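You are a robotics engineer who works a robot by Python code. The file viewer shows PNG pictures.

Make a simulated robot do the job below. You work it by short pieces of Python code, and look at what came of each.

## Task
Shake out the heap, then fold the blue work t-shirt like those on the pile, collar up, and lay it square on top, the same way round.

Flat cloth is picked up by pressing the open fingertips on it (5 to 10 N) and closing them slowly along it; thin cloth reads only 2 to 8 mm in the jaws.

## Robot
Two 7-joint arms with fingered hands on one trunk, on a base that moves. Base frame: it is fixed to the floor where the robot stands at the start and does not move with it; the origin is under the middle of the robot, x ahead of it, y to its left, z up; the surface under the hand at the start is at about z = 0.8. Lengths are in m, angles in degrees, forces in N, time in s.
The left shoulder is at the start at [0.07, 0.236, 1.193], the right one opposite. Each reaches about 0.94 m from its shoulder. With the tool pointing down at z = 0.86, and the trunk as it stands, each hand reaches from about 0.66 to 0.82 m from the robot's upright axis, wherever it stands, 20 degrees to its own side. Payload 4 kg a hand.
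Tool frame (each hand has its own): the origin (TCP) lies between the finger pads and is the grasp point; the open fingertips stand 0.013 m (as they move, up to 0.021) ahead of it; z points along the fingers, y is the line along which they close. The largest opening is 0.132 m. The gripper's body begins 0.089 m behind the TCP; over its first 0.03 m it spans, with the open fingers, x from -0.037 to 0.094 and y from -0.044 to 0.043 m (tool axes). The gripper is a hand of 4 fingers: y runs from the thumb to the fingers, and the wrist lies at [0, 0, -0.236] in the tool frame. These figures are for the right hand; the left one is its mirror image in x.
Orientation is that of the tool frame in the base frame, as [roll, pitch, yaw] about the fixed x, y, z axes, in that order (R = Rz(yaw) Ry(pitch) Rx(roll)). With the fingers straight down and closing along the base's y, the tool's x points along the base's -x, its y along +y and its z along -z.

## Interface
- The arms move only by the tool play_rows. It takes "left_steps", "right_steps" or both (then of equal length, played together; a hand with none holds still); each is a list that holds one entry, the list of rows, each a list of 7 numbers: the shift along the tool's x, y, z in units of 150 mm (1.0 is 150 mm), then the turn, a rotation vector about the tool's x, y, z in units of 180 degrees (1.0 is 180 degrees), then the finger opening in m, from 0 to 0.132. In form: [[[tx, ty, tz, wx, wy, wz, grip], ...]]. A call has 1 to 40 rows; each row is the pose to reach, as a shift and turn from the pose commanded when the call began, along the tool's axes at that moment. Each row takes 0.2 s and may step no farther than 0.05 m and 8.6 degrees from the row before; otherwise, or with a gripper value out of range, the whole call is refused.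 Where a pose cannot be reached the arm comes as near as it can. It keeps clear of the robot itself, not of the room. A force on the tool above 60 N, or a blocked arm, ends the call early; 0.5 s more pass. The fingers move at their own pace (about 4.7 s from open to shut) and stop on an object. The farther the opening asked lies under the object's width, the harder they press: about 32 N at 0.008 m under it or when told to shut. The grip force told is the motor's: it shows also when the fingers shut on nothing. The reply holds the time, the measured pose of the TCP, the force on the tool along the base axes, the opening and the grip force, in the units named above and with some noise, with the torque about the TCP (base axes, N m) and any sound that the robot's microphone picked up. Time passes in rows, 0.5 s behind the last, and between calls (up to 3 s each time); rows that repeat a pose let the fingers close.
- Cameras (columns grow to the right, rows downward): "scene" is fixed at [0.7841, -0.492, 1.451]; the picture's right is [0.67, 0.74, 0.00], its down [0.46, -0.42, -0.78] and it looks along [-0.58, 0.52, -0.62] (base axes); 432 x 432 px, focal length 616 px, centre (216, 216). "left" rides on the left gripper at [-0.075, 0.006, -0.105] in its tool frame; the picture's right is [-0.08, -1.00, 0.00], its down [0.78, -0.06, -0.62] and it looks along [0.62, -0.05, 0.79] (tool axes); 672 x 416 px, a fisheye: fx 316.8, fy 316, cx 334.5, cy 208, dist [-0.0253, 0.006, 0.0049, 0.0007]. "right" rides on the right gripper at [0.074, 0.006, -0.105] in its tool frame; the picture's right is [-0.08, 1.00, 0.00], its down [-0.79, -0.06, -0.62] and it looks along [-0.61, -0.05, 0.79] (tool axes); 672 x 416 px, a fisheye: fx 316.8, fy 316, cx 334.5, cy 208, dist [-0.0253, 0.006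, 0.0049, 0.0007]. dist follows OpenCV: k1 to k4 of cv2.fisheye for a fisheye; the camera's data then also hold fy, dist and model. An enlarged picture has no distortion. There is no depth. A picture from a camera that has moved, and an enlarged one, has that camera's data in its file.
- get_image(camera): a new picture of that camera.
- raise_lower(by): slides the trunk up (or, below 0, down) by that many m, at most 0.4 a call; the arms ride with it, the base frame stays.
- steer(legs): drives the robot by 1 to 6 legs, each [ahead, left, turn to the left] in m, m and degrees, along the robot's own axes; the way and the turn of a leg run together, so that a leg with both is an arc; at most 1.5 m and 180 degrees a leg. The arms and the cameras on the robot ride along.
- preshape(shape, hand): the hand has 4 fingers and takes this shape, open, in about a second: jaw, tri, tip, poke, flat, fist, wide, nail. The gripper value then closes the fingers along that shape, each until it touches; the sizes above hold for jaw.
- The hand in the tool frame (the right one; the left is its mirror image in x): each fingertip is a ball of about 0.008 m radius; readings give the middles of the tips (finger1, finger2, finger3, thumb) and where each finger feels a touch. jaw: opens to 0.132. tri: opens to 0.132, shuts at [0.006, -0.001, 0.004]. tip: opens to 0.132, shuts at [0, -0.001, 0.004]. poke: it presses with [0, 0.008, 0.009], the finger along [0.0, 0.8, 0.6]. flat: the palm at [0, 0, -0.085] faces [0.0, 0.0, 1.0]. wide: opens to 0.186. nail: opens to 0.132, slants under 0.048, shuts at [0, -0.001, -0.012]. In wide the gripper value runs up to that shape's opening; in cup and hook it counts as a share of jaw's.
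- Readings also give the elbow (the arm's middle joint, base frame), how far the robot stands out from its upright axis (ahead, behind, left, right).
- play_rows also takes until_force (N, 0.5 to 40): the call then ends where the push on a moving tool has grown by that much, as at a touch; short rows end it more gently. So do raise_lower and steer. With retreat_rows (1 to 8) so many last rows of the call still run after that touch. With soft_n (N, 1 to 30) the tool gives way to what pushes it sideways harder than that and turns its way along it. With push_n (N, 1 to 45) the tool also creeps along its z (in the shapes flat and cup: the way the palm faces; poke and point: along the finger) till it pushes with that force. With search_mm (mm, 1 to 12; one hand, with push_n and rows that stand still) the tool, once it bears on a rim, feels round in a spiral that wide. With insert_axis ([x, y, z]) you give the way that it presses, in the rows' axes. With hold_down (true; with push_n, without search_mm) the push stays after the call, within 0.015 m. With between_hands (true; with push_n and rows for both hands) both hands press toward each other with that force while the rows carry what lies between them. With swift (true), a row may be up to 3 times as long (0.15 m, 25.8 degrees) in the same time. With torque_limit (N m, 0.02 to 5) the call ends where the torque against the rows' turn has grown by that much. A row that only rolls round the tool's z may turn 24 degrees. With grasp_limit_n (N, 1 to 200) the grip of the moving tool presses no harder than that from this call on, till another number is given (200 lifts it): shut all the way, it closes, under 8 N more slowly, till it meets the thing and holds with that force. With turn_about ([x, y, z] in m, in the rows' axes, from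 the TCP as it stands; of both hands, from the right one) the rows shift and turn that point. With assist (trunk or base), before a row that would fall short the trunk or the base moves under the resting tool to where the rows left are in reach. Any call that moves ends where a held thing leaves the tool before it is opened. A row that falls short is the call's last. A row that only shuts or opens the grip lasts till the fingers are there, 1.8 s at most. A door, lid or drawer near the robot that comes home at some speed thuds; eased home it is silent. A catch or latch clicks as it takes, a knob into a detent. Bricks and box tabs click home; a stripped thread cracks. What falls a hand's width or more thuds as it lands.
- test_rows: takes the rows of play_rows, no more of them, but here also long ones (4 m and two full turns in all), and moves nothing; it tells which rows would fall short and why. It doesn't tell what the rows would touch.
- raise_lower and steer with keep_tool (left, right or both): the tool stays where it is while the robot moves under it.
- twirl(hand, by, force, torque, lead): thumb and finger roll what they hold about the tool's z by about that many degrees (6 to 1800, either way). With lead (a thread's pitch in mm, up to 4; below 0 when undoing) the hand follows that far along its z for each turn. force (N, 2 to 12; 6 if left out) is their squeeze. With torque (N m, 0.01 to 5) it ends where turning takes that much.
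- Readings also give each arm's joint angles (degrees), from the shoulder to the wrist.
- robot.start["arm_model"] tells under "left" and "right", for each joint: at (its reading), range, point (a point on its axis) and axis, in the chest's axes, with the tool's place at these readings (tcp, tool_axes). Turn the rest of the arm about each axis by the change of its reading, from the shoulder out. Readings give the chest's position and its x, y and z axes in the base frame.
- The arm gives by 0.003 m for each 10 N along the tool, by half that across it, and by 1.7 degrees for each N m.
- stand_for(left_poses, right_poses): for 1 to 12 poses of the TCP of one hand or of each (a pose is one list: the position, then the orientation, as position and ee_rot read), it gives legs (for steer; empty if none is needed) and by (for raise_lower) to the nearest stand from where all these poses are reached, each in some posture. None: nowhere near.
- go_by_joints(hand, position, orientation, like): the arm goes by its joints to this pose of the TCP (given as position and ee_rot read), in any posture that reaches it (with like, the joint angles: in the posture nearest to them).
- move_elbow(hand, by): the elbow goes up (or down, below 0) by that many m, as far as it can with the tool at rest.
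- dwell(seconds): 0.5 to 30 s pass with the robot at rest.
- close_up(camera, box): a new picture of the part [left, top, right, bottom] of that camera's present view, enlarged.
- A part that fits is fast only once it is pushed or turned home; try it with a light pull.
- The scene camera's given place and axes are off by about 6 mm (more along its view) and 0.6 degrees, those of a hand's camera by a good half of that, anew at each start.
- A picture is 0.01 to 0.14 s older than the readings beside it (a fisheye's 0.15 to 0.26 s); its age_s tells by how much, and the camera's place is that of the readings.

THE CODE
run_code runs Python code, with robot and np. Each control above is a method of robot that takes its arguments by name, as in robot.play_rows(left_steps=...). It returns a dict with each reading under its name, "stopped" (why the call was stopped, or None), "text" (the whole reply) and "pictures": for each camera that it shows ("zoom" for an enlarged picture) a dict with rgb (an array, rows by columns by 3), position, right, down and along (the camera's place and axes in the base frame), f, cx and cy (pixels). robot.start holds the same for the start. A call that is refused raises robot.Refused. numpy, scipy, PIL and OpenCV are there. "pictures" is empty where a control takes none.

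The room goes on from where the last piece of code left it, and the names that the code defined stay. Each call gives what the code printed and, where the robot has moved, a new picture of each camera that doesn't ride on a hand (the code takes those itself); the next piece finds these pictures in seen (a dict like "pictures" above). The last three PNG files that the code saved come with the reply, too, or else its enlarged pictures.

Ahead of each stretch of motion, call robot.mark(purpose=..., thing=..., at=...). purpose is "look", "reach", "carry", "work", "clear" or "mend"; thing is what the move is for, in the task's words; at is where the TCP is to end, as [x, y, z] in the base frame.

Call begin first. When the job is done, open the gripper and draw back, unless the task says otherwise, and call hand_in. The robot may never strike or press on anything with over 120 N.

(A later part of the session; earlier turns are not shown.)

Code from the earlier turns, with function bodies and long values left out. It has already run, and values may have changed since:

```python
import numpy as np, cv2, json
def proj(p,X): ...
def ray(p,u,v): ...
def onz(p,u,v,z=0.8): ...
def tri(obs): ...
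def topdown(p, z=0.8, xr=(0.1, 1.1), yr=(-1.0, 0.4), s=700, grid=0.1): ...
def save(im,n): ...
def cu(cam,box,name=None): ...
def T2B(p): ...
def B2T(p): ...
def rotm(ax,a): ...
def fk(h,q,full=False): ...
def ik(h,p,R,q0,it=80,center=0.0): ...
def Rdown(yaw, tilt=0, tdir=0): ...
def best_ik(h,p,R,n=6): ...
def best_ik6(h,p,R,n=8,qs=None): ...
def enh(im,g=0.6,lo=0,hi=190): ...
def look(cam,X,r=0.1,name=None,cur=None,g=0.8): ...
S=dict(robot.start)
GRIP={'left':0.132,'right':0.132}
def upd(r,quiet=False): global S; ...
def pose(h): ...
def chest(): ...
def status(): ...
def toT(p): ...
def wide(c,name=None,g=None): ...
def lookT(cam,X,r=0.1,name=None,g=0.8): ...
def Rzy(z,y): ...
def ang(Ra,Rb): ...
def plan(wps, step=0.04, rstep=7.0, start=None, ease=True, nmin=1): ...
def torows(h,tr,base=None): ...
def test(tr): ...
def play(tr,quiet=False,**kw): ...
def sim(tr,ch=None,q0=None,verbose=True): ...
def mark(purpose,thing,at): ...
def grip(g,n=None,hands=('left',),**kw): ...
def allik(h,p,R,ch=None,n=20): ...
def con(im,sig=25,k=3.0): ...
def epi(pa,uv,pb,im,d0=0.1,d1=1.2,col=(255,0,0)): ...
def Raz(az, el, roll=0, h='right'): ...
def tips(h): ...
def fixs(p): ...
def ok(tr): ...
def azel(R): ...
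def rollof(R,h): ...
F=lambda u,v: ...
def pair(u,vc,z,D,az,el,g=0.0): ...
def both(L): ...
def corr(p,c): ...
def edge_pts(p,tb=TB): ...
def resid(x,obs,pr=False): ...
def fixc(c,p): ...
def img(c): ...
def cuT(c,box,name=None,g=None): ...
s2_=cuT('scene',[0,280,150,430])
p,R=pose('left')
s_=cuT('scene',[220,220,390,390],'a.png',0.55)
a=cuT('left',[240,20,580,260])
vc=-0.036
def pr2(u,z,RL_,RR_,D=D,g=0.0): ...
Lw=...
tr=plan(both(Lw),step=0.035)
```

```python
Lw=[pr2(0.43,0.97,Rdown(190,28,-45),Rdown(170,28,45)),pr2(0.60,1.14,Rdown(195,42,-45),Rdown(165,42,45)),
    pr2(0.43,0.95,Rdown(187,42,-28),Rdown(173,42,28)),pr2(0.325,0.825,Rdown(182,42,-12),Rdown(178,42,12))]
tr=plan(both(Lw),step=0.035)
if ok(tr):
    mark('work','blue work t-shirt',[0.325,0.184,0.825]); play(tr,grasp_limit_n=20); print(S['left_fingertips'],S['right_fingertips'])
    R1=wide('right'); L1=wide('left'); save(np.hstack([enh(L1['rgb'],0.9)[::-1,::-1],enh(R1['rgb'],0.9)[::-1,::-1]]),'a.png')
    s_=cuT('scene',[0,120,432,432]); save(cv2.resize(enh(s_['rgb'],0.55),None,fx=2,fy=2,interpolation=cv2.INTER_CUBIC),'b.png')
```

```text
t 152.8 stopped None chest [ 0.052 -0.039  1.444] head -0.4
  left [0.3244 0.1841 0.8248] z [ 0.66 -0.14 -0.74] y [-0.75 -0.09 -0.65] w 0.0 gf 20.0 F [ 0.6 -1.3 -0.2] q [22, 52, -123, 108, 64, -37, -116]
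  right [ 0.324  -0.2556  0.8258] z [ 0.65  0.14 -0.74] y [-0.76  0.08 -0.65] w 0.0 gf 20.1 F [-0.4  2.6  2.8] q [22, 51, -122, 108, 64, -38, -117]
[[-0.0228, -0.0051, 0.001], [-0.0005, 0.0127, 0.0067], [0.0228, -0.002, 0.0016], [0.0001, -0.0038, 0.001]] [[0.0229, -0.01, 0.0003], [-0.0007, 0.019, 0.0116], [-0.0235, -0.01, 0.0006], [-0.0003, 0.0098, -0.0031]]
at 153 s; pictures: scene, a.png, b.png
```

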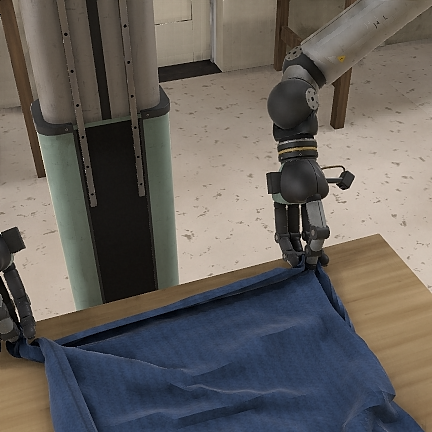

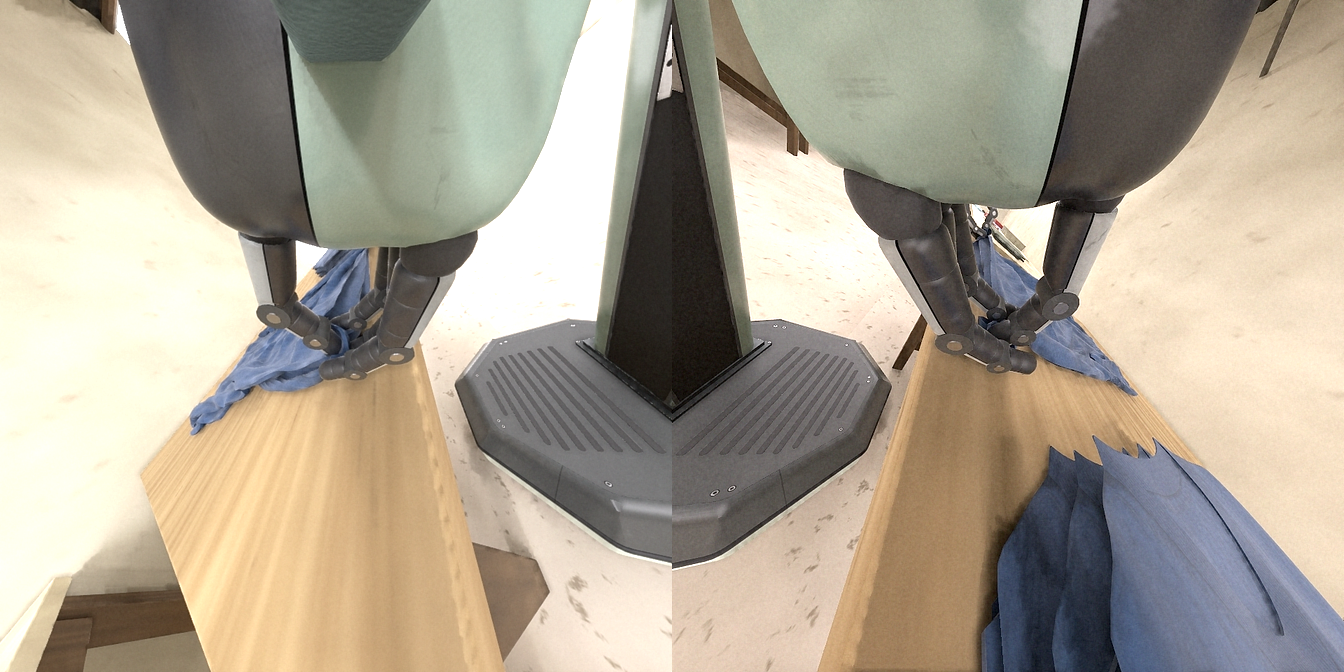

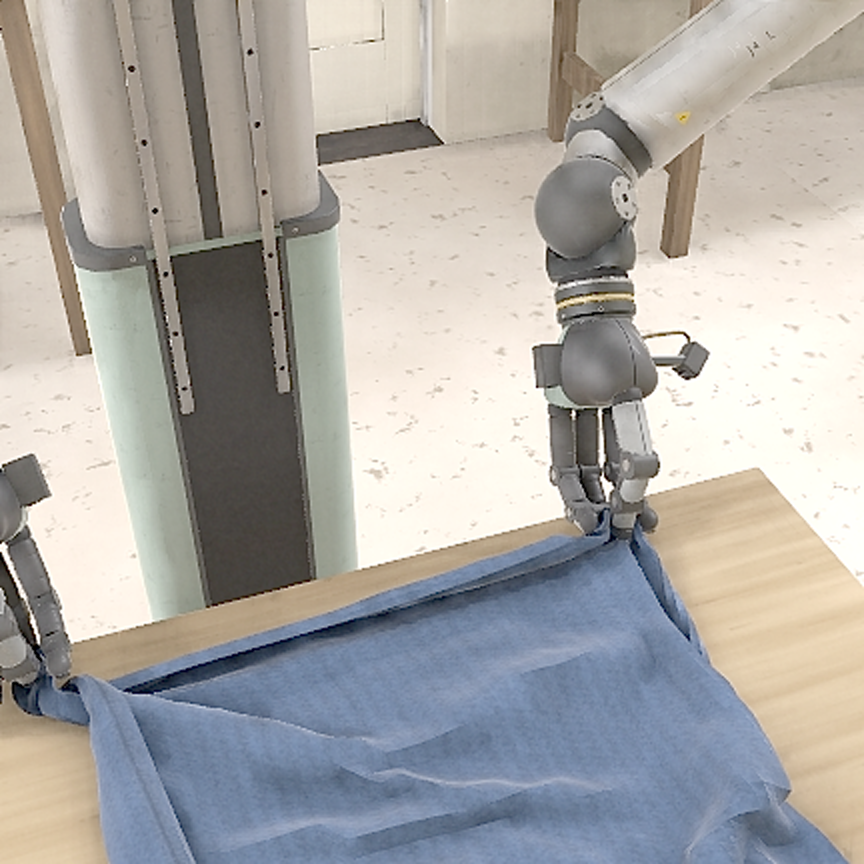

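```python
pl,Rl=pose('left'); pr,Rr=pose('right')
rel={'left':[(pl+np.array(d),Rl,0.05) for d in [(0,0,0.004),(-0.002,0,0.008),(-0.004,0,0.012),(-0.008,0,0.016),(-0.014,0,0.02),(-0.022,0,0.028),(-0.03,0,0.042)]],
     'right':[(pr+np.array(d),Rr,0.05) for d in [(0,0,0.005),(-0.002,0,0.009),(-0.004,0,0.013),(-0.008,0,0.017),(-0.014,0,0.021),(-0.022,0,0.029),(-0.03,0,0.043)]]}
GRIP.update(left=0.05,right=0.05)
st={h:rel[h][-1] for h in rel}
go=plan({'left':[([0.33,0.20,0.96],Rdown(165,38,-12),0.05),([0.60,0.20,1.16],Rdown(90,36,0),0.05)],
         'right':[([0.33,-0.27,0.96],Rdown(195,38,12),0.05),([0.60,-0.26,1.16],Rdown(270,36,0),0.05)]},start=st,step=0.04,rstep=7.5)
tr={h:rel[h]+go[h] for h in rel}; sim(tr)
if ok(tr):
    mark('clear','blue work t-shirt',[0.60,0.20,1.16]); play(tr)
    R1=wide('right'); L1=wide('left'); save(np.hstack([enh(L1['rgb'],0.9),enh(R1['rgb'],0.9)]),'a.png')
    save(np.hstack([topdown(p_,z=0.80,xr=(0.25,1.2),yr=(-0.55,0.45),s=650) for p_ in (L1,R1)]),'b.png')
```

```text
left 21 rows err 0.0814 margin 0.6 (11, 4) jump 44 q [98, 57, -103, 128, -69, -34, -113]
right 21 rows err 0.0762 margin 0.6 (11, 4) jump 51 q [100, 52, -106, 128, -69, -34, -109]
left hand would fall short: row 12, 13, 14, 15, 16, 17, 18, 19, 20, 21 (row 12: joint 4 at its end (1 is at the shoulder); short by 0.018 m and 4.0 degrees; another posture of the arm reaches the last pose; with assist the robot looks for a place from which the rows are in reach)
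right hand would fall short: row 12, 13, 14, 15, 16, 17, 18, 19, 20, 21 (row 12: joint 4 at its end (1 is at the shoulder); short by 0.016 m and 4.0 degrees; another posture of the arm reaches the last pose; with assist the robot looks for a place from which the rows are in reach)
at 153 s; pictures: scene
```

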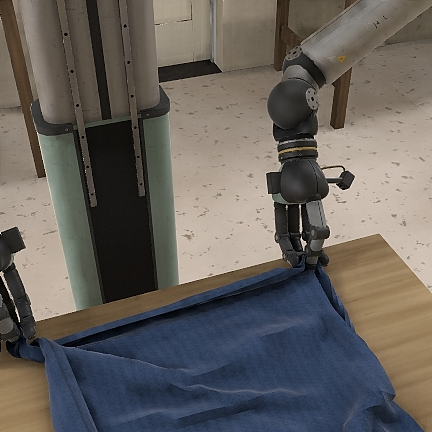

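```python
for mids in ([(0.34,0.90),(0.52,0.98)],[(0.36,0.89),(0.56,0.97)]):
    go=plan({'left':[([mids[0][0],0.20,mids[0][1]],Rdown(175,36,-15),0.05),([mids[1][0],0.21,mids[1][1]],Rdown(135,32,-12),0.05),([0.66,0.20,1.16],Rdown(90,36,0),0.05)],
         'right':[([mids[0][0],-0.27,mids[0][1]],Rdown(185,36,15),0.05),([mids[1][0],-0.28,mids[1][1]],Rdown(225,32,12),0.05),([0.66,-0.27,1.16],Rdown(270,36,0),0.05)]},start=st,step=0.04,rstep=7.5)
    tr={h:rel[h]+go[h] for h in rel}; sim(tr)
    if ok(tr):
        mark('clear','blue work t-shirt',[0.66,0.20,1.16]); play(tr)
        R1=wide('right'); L1=wide('left'); save(np.hstack([enh(L1['rgb'],0.9),enh(R1['rgb'],0.9)]),'a.png')
        save(np.hstack([topdown(p_,z=0.80,xr=(0.25,1.2),yr=(-0.55,0.45),s=650) for p_ in (L1,R1)]),'b.png'); break
```

```text
left 22 rows err 0.0001 margin 14.4 (10, 4) jump 29 q [95, 53, -100, 116, -65, -32, -122]
right 22 rows err 0.0001 margin 14.5 (10, 4) jump 28 q [95, 51, -100, 116, -65, -32, -121]
t 158.0 stopped None chest [ 0.053 -0.039  1.443] head -0.4
  left [0.6615 0.1997 1.1598] z [ 0.59  0.   -0.81] y [0. 1. 0.] w 0.0494 gf 0.0 F [ 0.5  0.4 -0.2] q [88, 54, -91, 116, -70, -33, -124]
  right [ 0.6605 -0.2699  1.1596] z [ 0.59 -0.   -0.81] y [ 0. -1.  0.] w 0.0504 gf 0.0 F [-0.3  0.5 -0.1] q [89, 52, -92, 116, -69, -34, -122]
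at 158 s; pictures: scene, a.png, b.png
```

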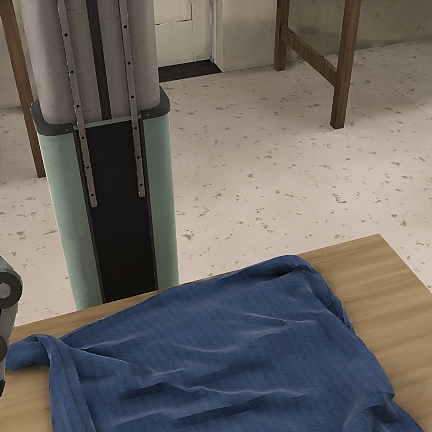

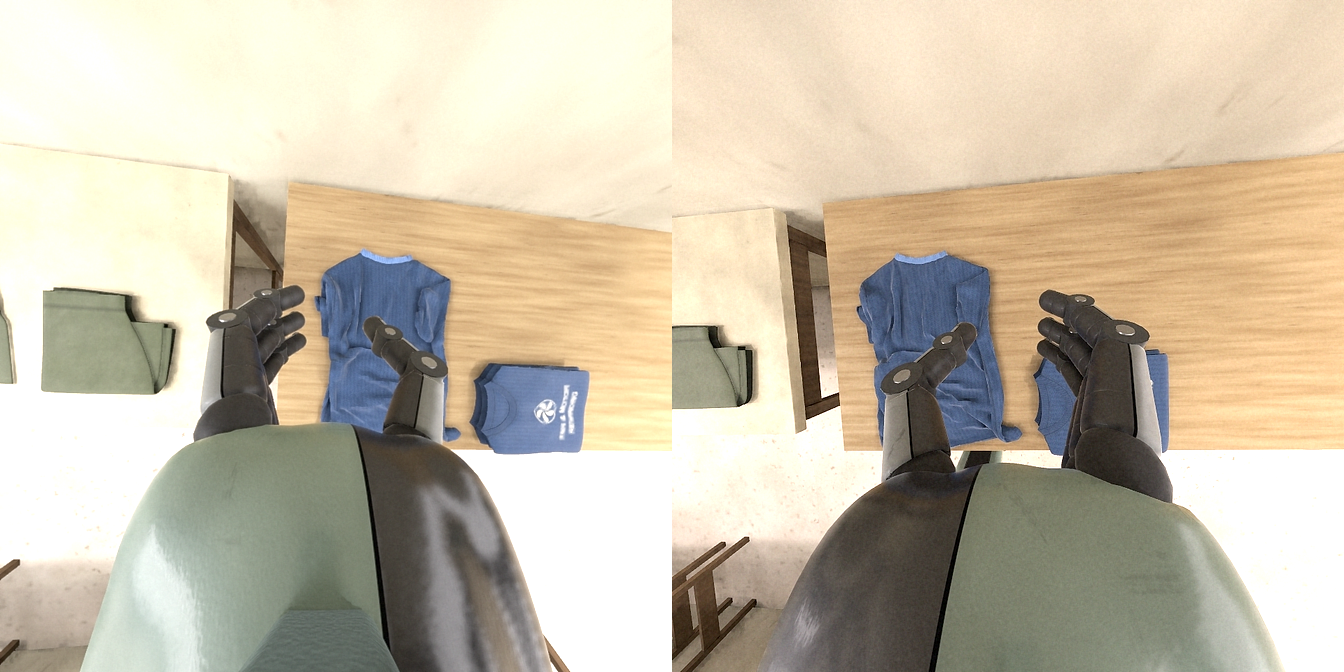

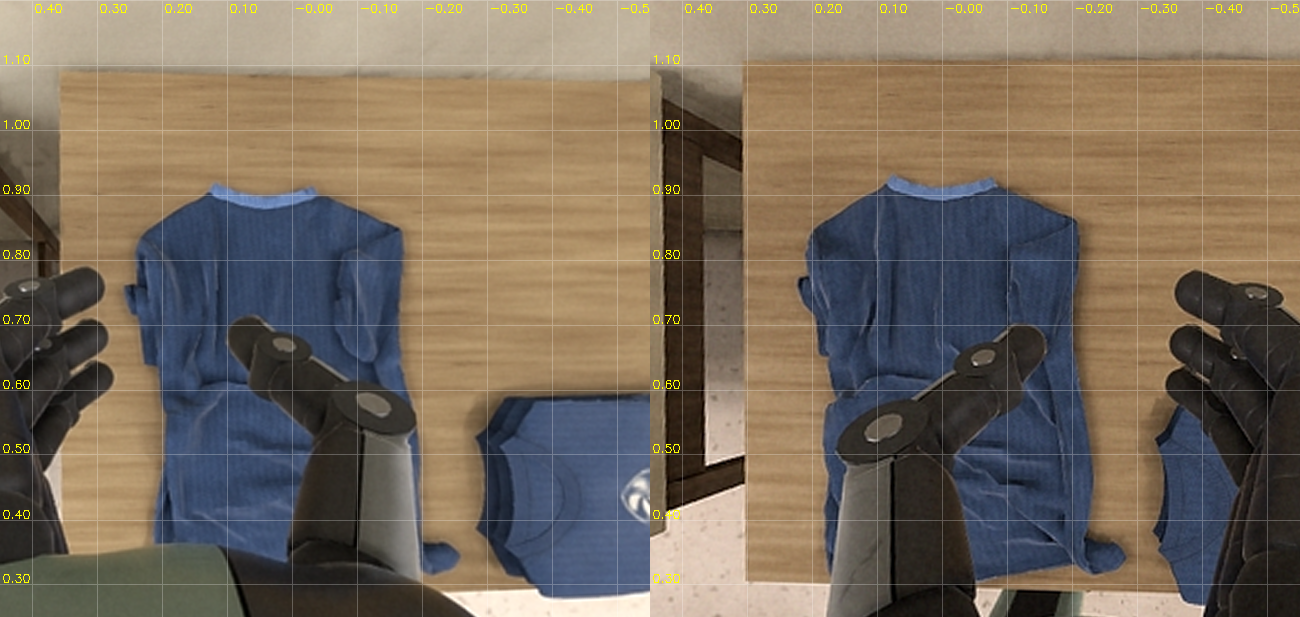

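```python
def rawimg(c): return toT(robot.get_image(camera=c)['pictures'][c])
def rawcu(c,box): return toT(robot.close_up(camera=c,box=[int(round(b)) for b in box])['pictures']['zoom'])
OV={}
for c in ('left','right'):
    OV[c]=dict(f=rawimg(c),w=rawcu(c,[0,0,672,416]))
    print({k:(np.round(v,4) if k!='rgb' and k!='model' else None) for k,v in OV[c]['f'].items()})
save(np.vstack([OV['left']['f']['rgb'],OV['right']['f']['rgb']]),'a.png')
save(np.vstack([np.hstack([topdown(OV[c][k],z=0.80,xr=(0.25,1.2),yr=(-0.55,0.45),s=600) for c in ('left','right')]) for k in ('f','w')]),'b.png')
```

```text
{'position': array([0.6612, 0.2054, 1.2891]), 'right': array([ 0.0622, -0.9971,  0.0422]), 'down': array([-0.9975, -0.0607,  0.0382]), 'along': array([-0.0355, -0.0446, -0.9984]), 'f': np.float64(316.8), 'cx': np.float64(334.5), 'cy': np.float64(208.0), 'fy': np.float64(316.0), 'dist': array([-0.0253,  0.006 ,  0.0049,  0.0007]), 'model': None, 'age_s': np.float64(0.231), 'rgb': None}
{'position': array([ 0.6592, -0.2749,  1.2882]), 'right': array([-0.0597, -0.9974, -0.0404]), 'down': array([-0.9976,  0.0583,  0.0359]), 'along': array([-0.0334,  0.0426, -0.9985]), 'f': np.float64(316.8), 'cx': np.float64(334.5), 'cy': np.float64(208.0), 'fy': np.float64(316.0), 'dist': array([-0.0253,  0.006 ,  0.0049,  0.0007]), 'model': None, 'age_s': np.float64(0.177), 'rgb': None}
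at 158 s; pictures: a.png, b.png
```

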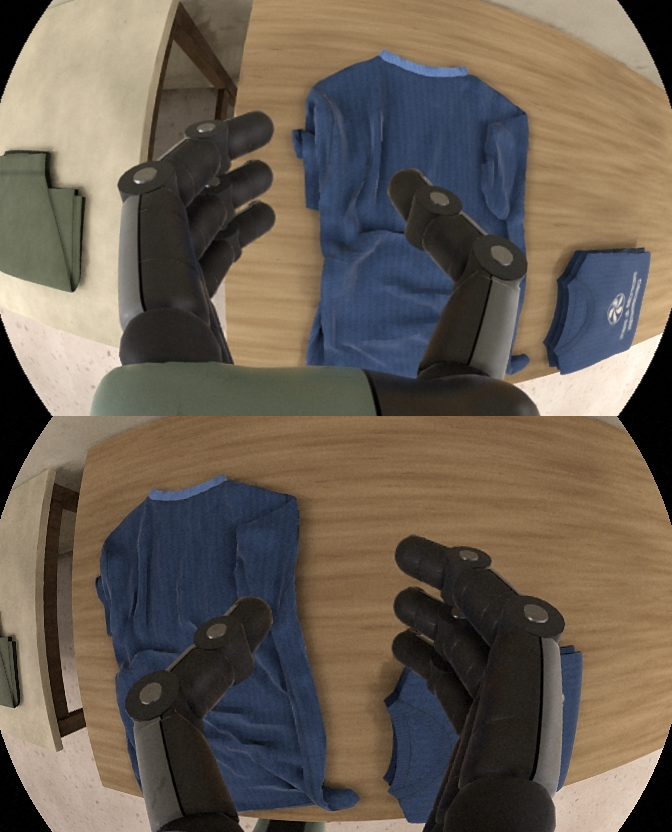

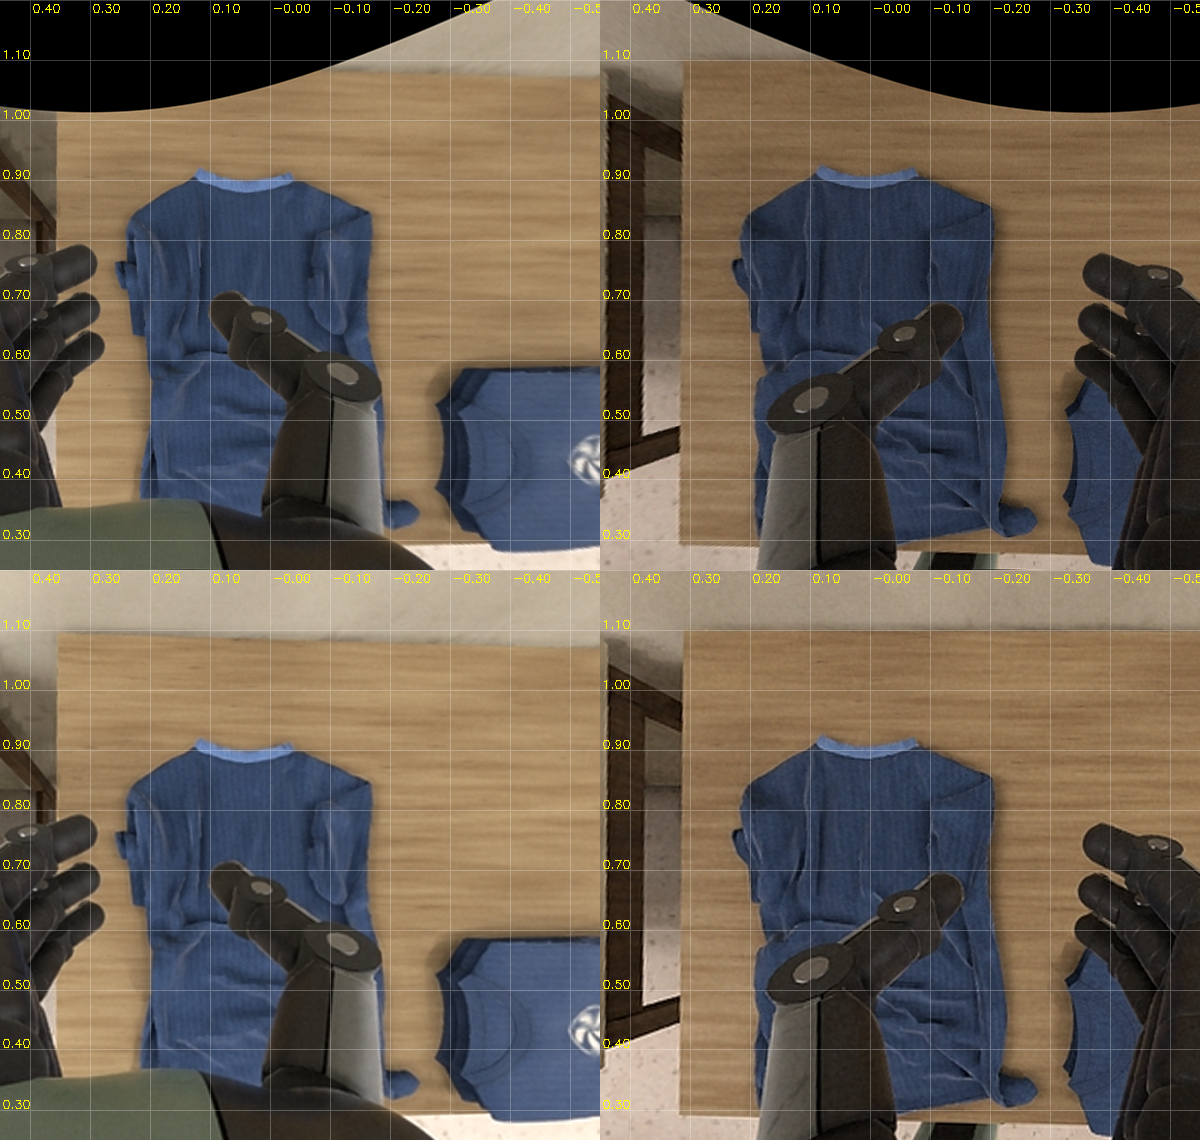

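```python
zl=cuT('left',[270,30,480,240]); zr=cuT('right',[130,40,340,250]); zh=cuT('right',[110,200,380,416])
save(np.hstack([enh(zl['rgb'],0.7),enh(zr['rgb'],0.7)]),'a.png')
save(enh(zh['rgb'],0.7),'b.png')
s_=cuT('scene',[0,240,220,432]); s2_=cuT('scene',[210,230,432,432])
save(np.hstack([cv2.resize(enh(s['rgb'],0.55),(672,672),interpolation=cv2.INTER_CUBIC) for s in (s_,s2_)]),'c.png')
```

```text
at 158 s; pictures: a.png, b.png, c.png
```

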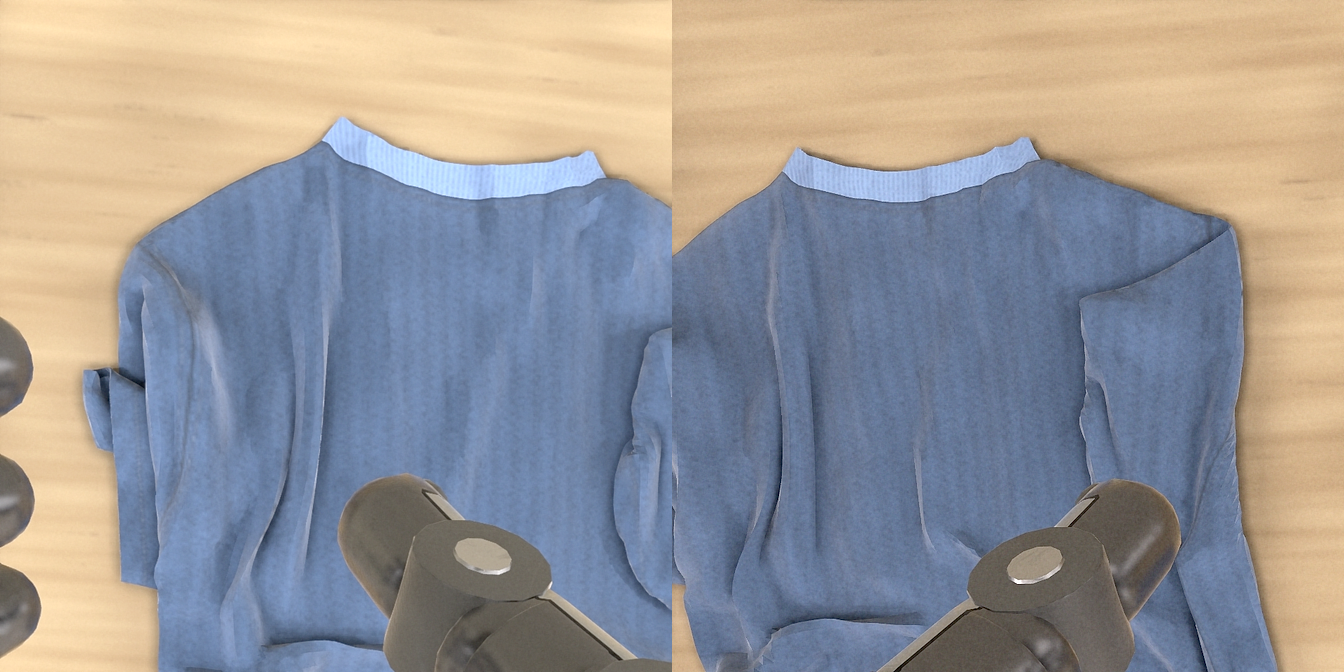

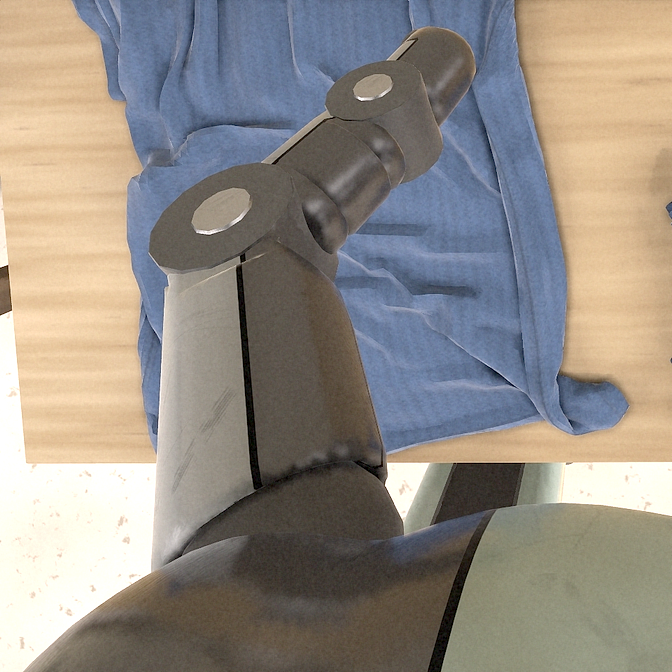

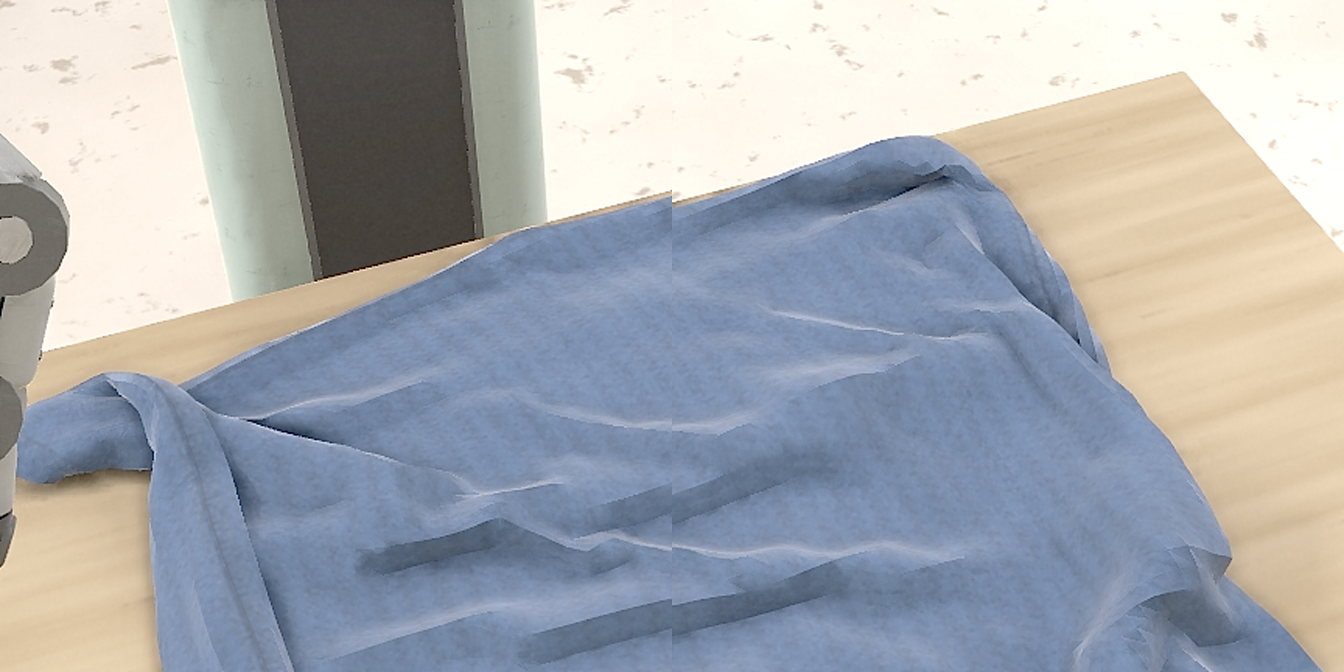

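```python
sc=img('scene')
for uv in [(50,380),(54,410),(20,350),(340,300),(365,350),(290,256)]: print(uv,onz(sc,*uv,z=0.80).round(3),onz(sc,*uv,z=0.785).round(3))
tr=plan({'left':[([0.50,0.195,0.95],Rdown(90,12,0),0.05),([0.43,0.19,0.865],Rdown(90),0.05)],
         'right':[([0.50,-0.235,0.95],Rdown(270,12,0),0.05),([0.43,-0.215,0.865],Rdown(270),0.05)]})
sim(tr)
def hov(c,ctr,r=0.13,z=0.80,s=None,box=[130,0,540,330]):
    p=cuT(c,box); s=s or 330/r
    return p,enh(topdown(p,z=z,xr=(ctr[0]-r,ctr[0]+r),yr=(ctr[1]-r,ctr[1]+r),s=s,grid=0.02 if r<0.11 else 0.05),0.75)
if ok(tr):
    mark('reach','side edges of the t-shirt',[0.43,0.19,0.805]); play(tr)
    hl,a=hov('left',(0.41,0.19)); hr,b=hov('right',(0.41,-0.215))
    save(np.hstack([a,b]),'a.png'); save(np.hstack([enh(hl['rgb'],0.75),enh(hr['rgb'],0.75)]),'b.png')
```

```text
(50, 380) [ 0.385 -0.214  0.8  ] [ 0.372 -0.215  0.785]
(54, 410) [ 0.43  -0.216  0.8  ] [ 0.419 -0.217  0.785]
(20, 350) [ 0.322 -0.244  0.8  ] [ 0.309 -0.245  0.785]
(340, 300) [0.393 0.198 0.8  ] [0.381 0.207 0.785]
(365, 350) [0.484 0.183 0.8  ] [0.475 0.192 0.785]
(290, 256) [0.283 0.172 0.8  ] [0.269 0.18  0.785]
left 11 rows err 0.0 margin 17.9 (0, 5) jump 8 q [60, 47, -102, 106, -61, -28, -127]
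right 11 rows err 0.0 margin 18.0 (0, 5) jump 8 q [62, 39, -105, 104, -63, -29, -119]
t 160.7 stopped None chest [ 0.053 -0.039  1.442] head -0.4
  left [0.43   0.1887 0.8645] z [ 0.  0. -1.] y [-0.01  1.    0.  ] w 0.0494 gf 0.1 F [ 0.3 -0.3 -0.2] q [61, 47, -104, 106, -60, -28, -126]
  right [ 0.4289 -0.2136  0.8646] z [-0.  0. -1.] y [-0. -1. -0.] w 0.0504 gf 0.0 F [ 0.1  0.4 -0.3] q [62, 38, -105, 104, -62, -29, -118]
at 161 s; pictures: scene, a.png, b.png
```

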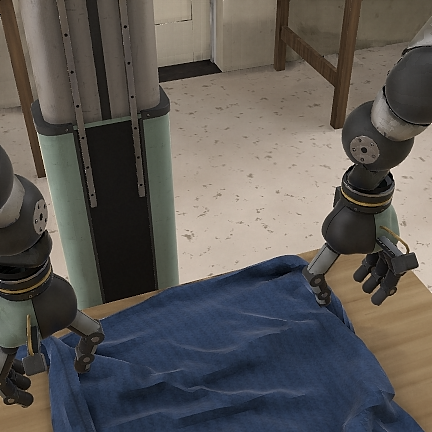

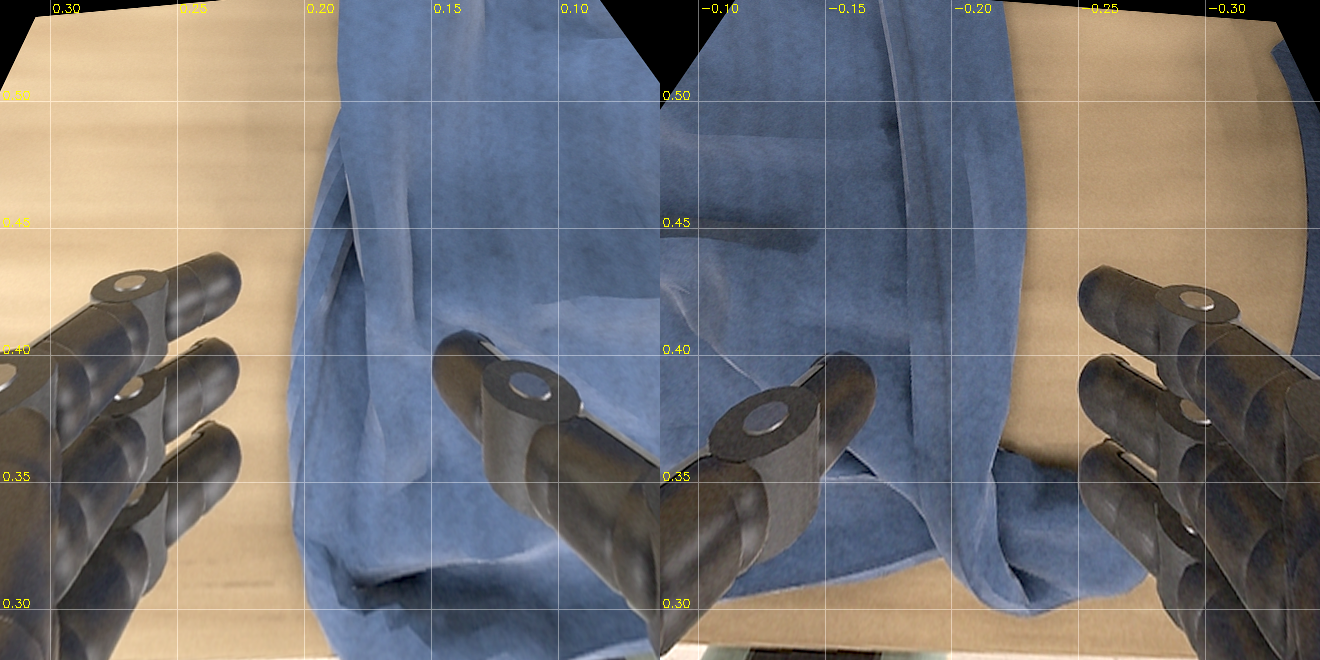

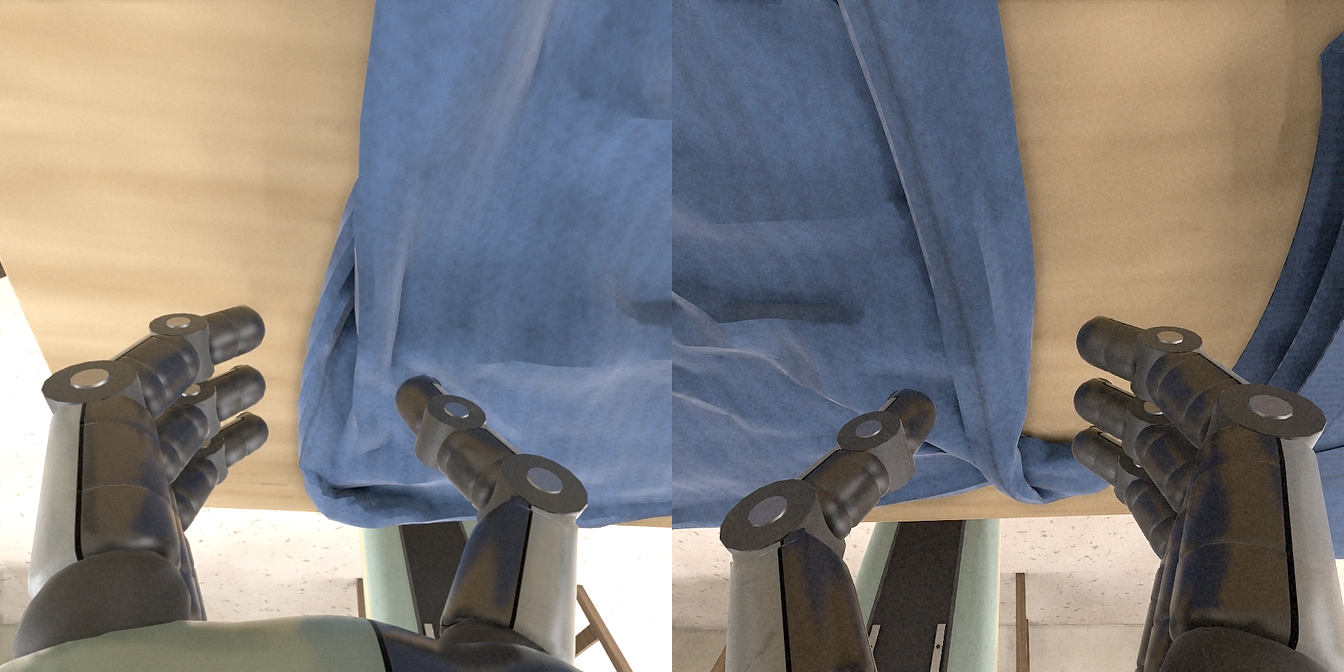

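```python
gl=np.array([0.412,0.199,0.815]); gr=np.array([0.425,-0.217,0.815])
tr=plan({'left':[(gl+[0.004,-0.002,0.02],Rdown(90),0.037),(gl,Rdown(90),0.037)],'right':[(gr+[0,0,0.02],Rdown(270),0.04),(gr,Rdown(270),0.04)]},step=0.018)
play(tr,True,until_force=5); status()
def still(hs,gs): return {h:[(*pose(h),g_ if g_ is not None else GRIP[h]) for g_ in gs] for h in hs}
r=play(still(('left','right'),[None]*5),push_n=5); print([l for l in r['text'].split('\n') if 'push' in l or 'touch' in l or 'mean' in l])
hl=cuT('left',[200,60,470,330]); hr=cuT('right',[200,60,470,330]); save(np.hstack([enh(hl['rgb'],0.75),enh(hr['rgb'],0.75)]),'b.png')
```

```text
t 163.4 stopped None chest [ 0.053 -0.039  1.442] head -0.4
  left [0.4121 0.1993 0.8149] z [-0. -0. -1.] y [ 0.  1. -0.] w 0.0372 gf 0.1 F [ 0.5 -0.4  1.2] q [56, 46, -107, 100, -51, -29, -133]
  right [ 0.426  -0.2169  0.8153] z [ 0. -0. -1.] y [-0. -1.  0.] w 0.0408 gf 0.2 F [-0.   0.1  0.2] q [58, 36, -107, 97, -55, -30, -125]
t 164.8 stopped None chest [ 0.052 -0.039  1.442] head -0.4
  left [0.4123 0.1984 0.8136] z [-0.   -0.01 -1.  ] y [ 0.    1.   -0.01] w 0.0369 gf 0.0 F [ 0.7 -0.2  6. ] q [56, 46, -107, 100, -50, -29, -134]
  right [ 0.4259 -0.217   0.8138] z [ 0.01  0.   -1.  ] y [ 0. -1. -0.] w 0.04 gf 0.0 F [-0.4  0.1  5.4] q [57, 36, -107, 96, -54, -30, -126]
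['left_mean force: [0.48, -0.64, 3.67]', 'left_touch: [-, -, [0.0232, 0.0261, 0.0138], -]', 'right_mean force: [-0.03, 0.22, 3.52]']
at 165 s; pictures: scene, b.png
```

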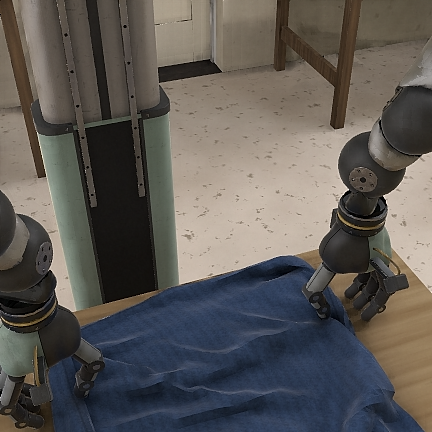

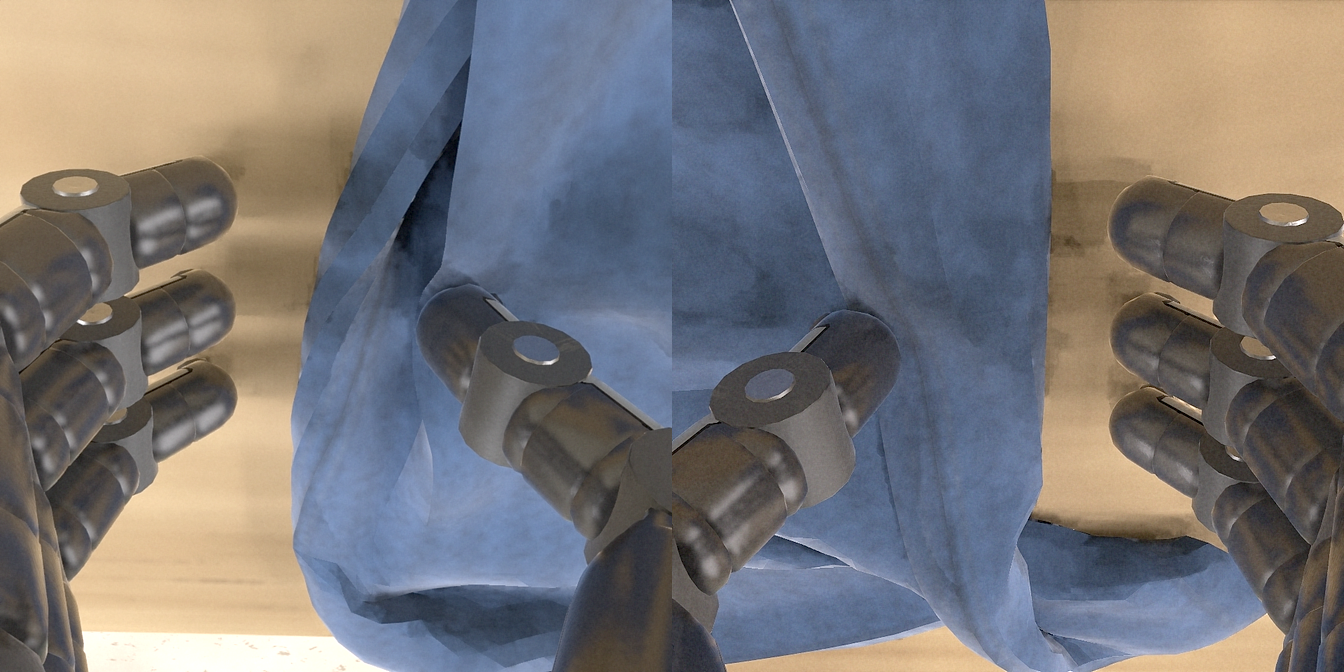

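```python
r=play(still(('left','right'),[0.034,0.029,0.024,0.019,0.014,0.009,0.004,0.0,0.0]),push_n=5,grasp_limit_n=20)
print(S['left_fingertips'],S['right_fingertips'])
hl=cuT('left',[200,60,470,330]); hr=cuT('right',[200,60,470,330]); save(np.hstack([enh(hl['rgb'],0.75),enh(hr['rgb'],0.75)]),'b.png')
```

```text
t 170.2 stopped None chest [ 0.052 -0.039  1.442] head -0.4
  left [0.4123 0.1981 0.8121] z [-0. -0. -1.] y [ 0.  1. -0.] w 0.0036 gf 20.4 F [ 0.1 -1.8  5.4] q [56, 46, -107, 100, -51, -29, -133]
  right [ 0.4262 -0.2163  0.8122] z [ 0.01 -0.   -1.  ] y [ 0. -1.  0.] w 0.0034 gf 19.6 F [-0.8  1.2  4.8] q [57, 36, -107, 96, -55, -30, -126]
[[-0.0232, 0.0019, 0.0016], [0.0006, 0.0114, 0.0048], [0.0223, -0.0001, 0.0009], [-0.0001, -0.0061, 0.0013]] [[0.0231, 0.0029, 0.0035], [0.0002, 0.0118, 0.0045], [-0.0229, 0.0046, 0.003], [0.0001, -0.006, 0.001]]
at 170 s; pictures: scene, b.png
```

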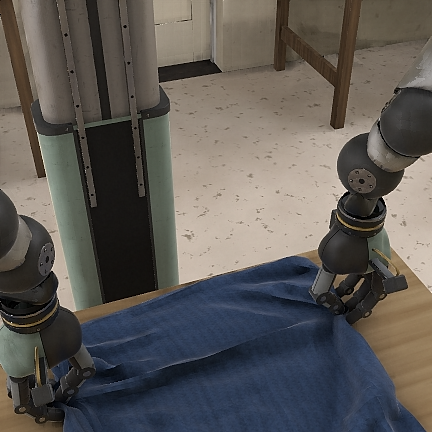

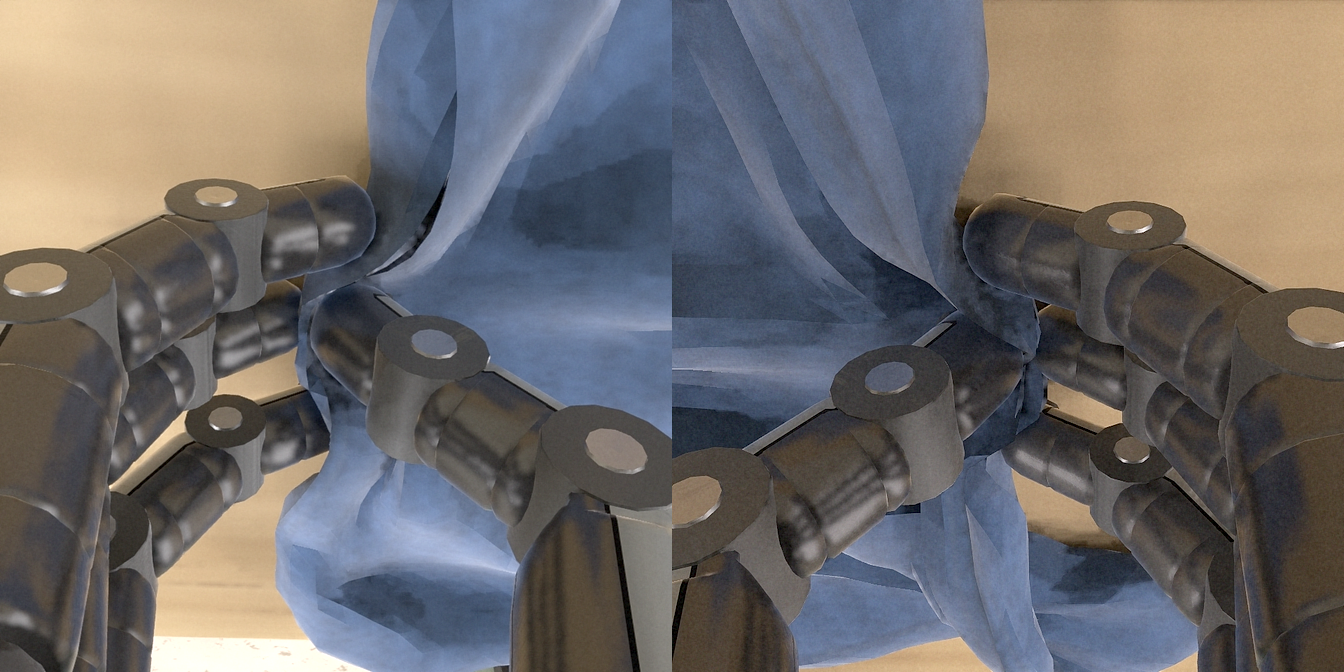

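```python
vc=-0.009; D=0.412
def pr3(u,z,D=D,tilt=0,g=0.0): return ([u,vc+D/2,z],Rdown(90,tilt,-90),g),([u,vc-D/2,z],Rdown(270,tilt,90),g)
tr=plan(both([pr3(0.405,0.88,tilt=5),pr3(0.35,0.94,tilt=12),pr3(0.29,0.945,tilt=15)]),step=0.03)
for h in tr:
    p,R,g=tr[h][-1]
    tr[h]+=[(p+np.array([du,0,dz]),R,0.0) for du,dz in [(0.02,0.05),(0,0),(0.02,0.05),(0,0),(-0.01,-0.01)]]
sim(tr)
if ok(tr):
    mark('work','blue work t-shirt',[0.28,0.197,0.935]); play(tr,swift=True)
    hl=wide('left'); hr=wide('right'); save(np.hstack([enh(hl['rgb'],0.85),enh(hr['rgb'],0.85)]),'b.png')
```

```text
left 14 rows err 0.0001 margin 3.7 (9, 4) jump 11 q [29, 76, -78, 135, -48, -30, -142]
right 14 rows err 0.0 margin 2.8 (11, 4) jump 13 q [38, 65, -87, 135, -54, -37, -129]
t 177.3 stopped None chest [ 0.052 -0.039  1.443] head -0.4
  left [0.2801 0.1977 0.9337] z [-0.   -0.26 -0.97] y [ 0.01  0.97 -0.26] w 0.0 gf 20.5 F [ 0.4 -0.   0. ] q [54, 76, -107, 134, -41, -29, -141]
  right [ 0.2802 -0.2162  0.9334] z [-0.    0.26 -0.97] y [ 0.   -0.97 -0.26] w 0.0003 gf 20.2 F [0.1 0.6 0. ] q [54, 64, -106, 135, -46, -36, -128]
at 177 s; pictures: scene, b.png
```

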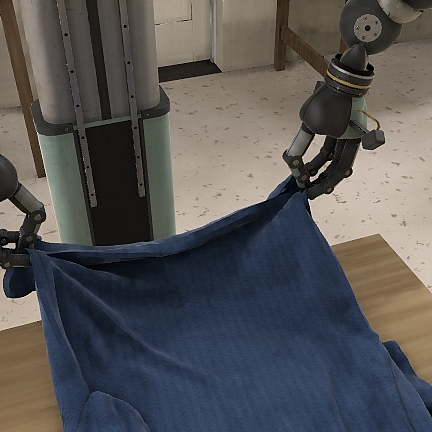

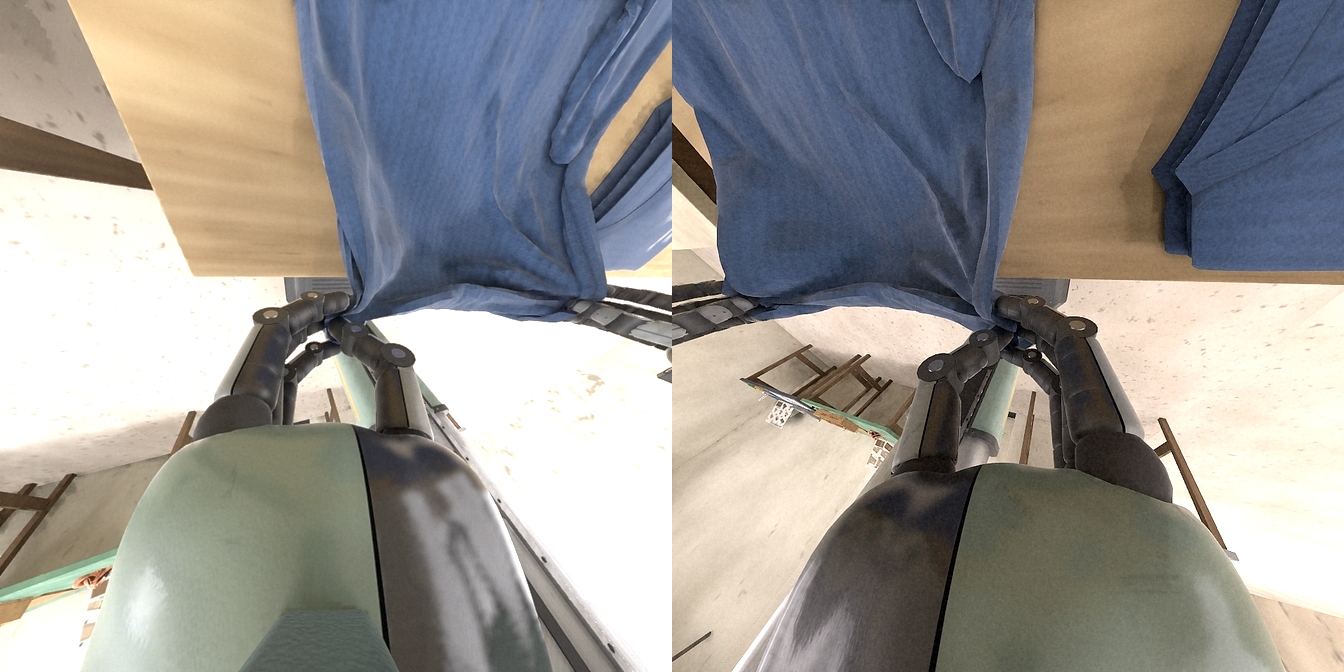

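```python
s_=cuT('scene',[0,200,130,330]); s2_=cuT('scene',[230,130,360,260])
save(np.hstack([cv2.resize(enh(s['rgb'],0.55),(672,672),interpolation=cv2.INTER_CUBIC) for s in (s_,s2_)]),'a.png')
hl=cuT('left',[270,100,470,300]); hr=cuT('right',[250,110,450,310]); save(np.hstack([enh(hl['rgb'],0.7),enh(hr['rgb'],0.7)]),'b.png')
hl=cuT('left',[480,60,672,250]); hr=cuT('right',[0,60,190,250]); save(np.hstack([enh(hl['rgb'],0.7),enh(hr['rgb'],0.7)]),'c.png')
```

```text
at 179 s; pictures: a.png, b.png, c.png
```

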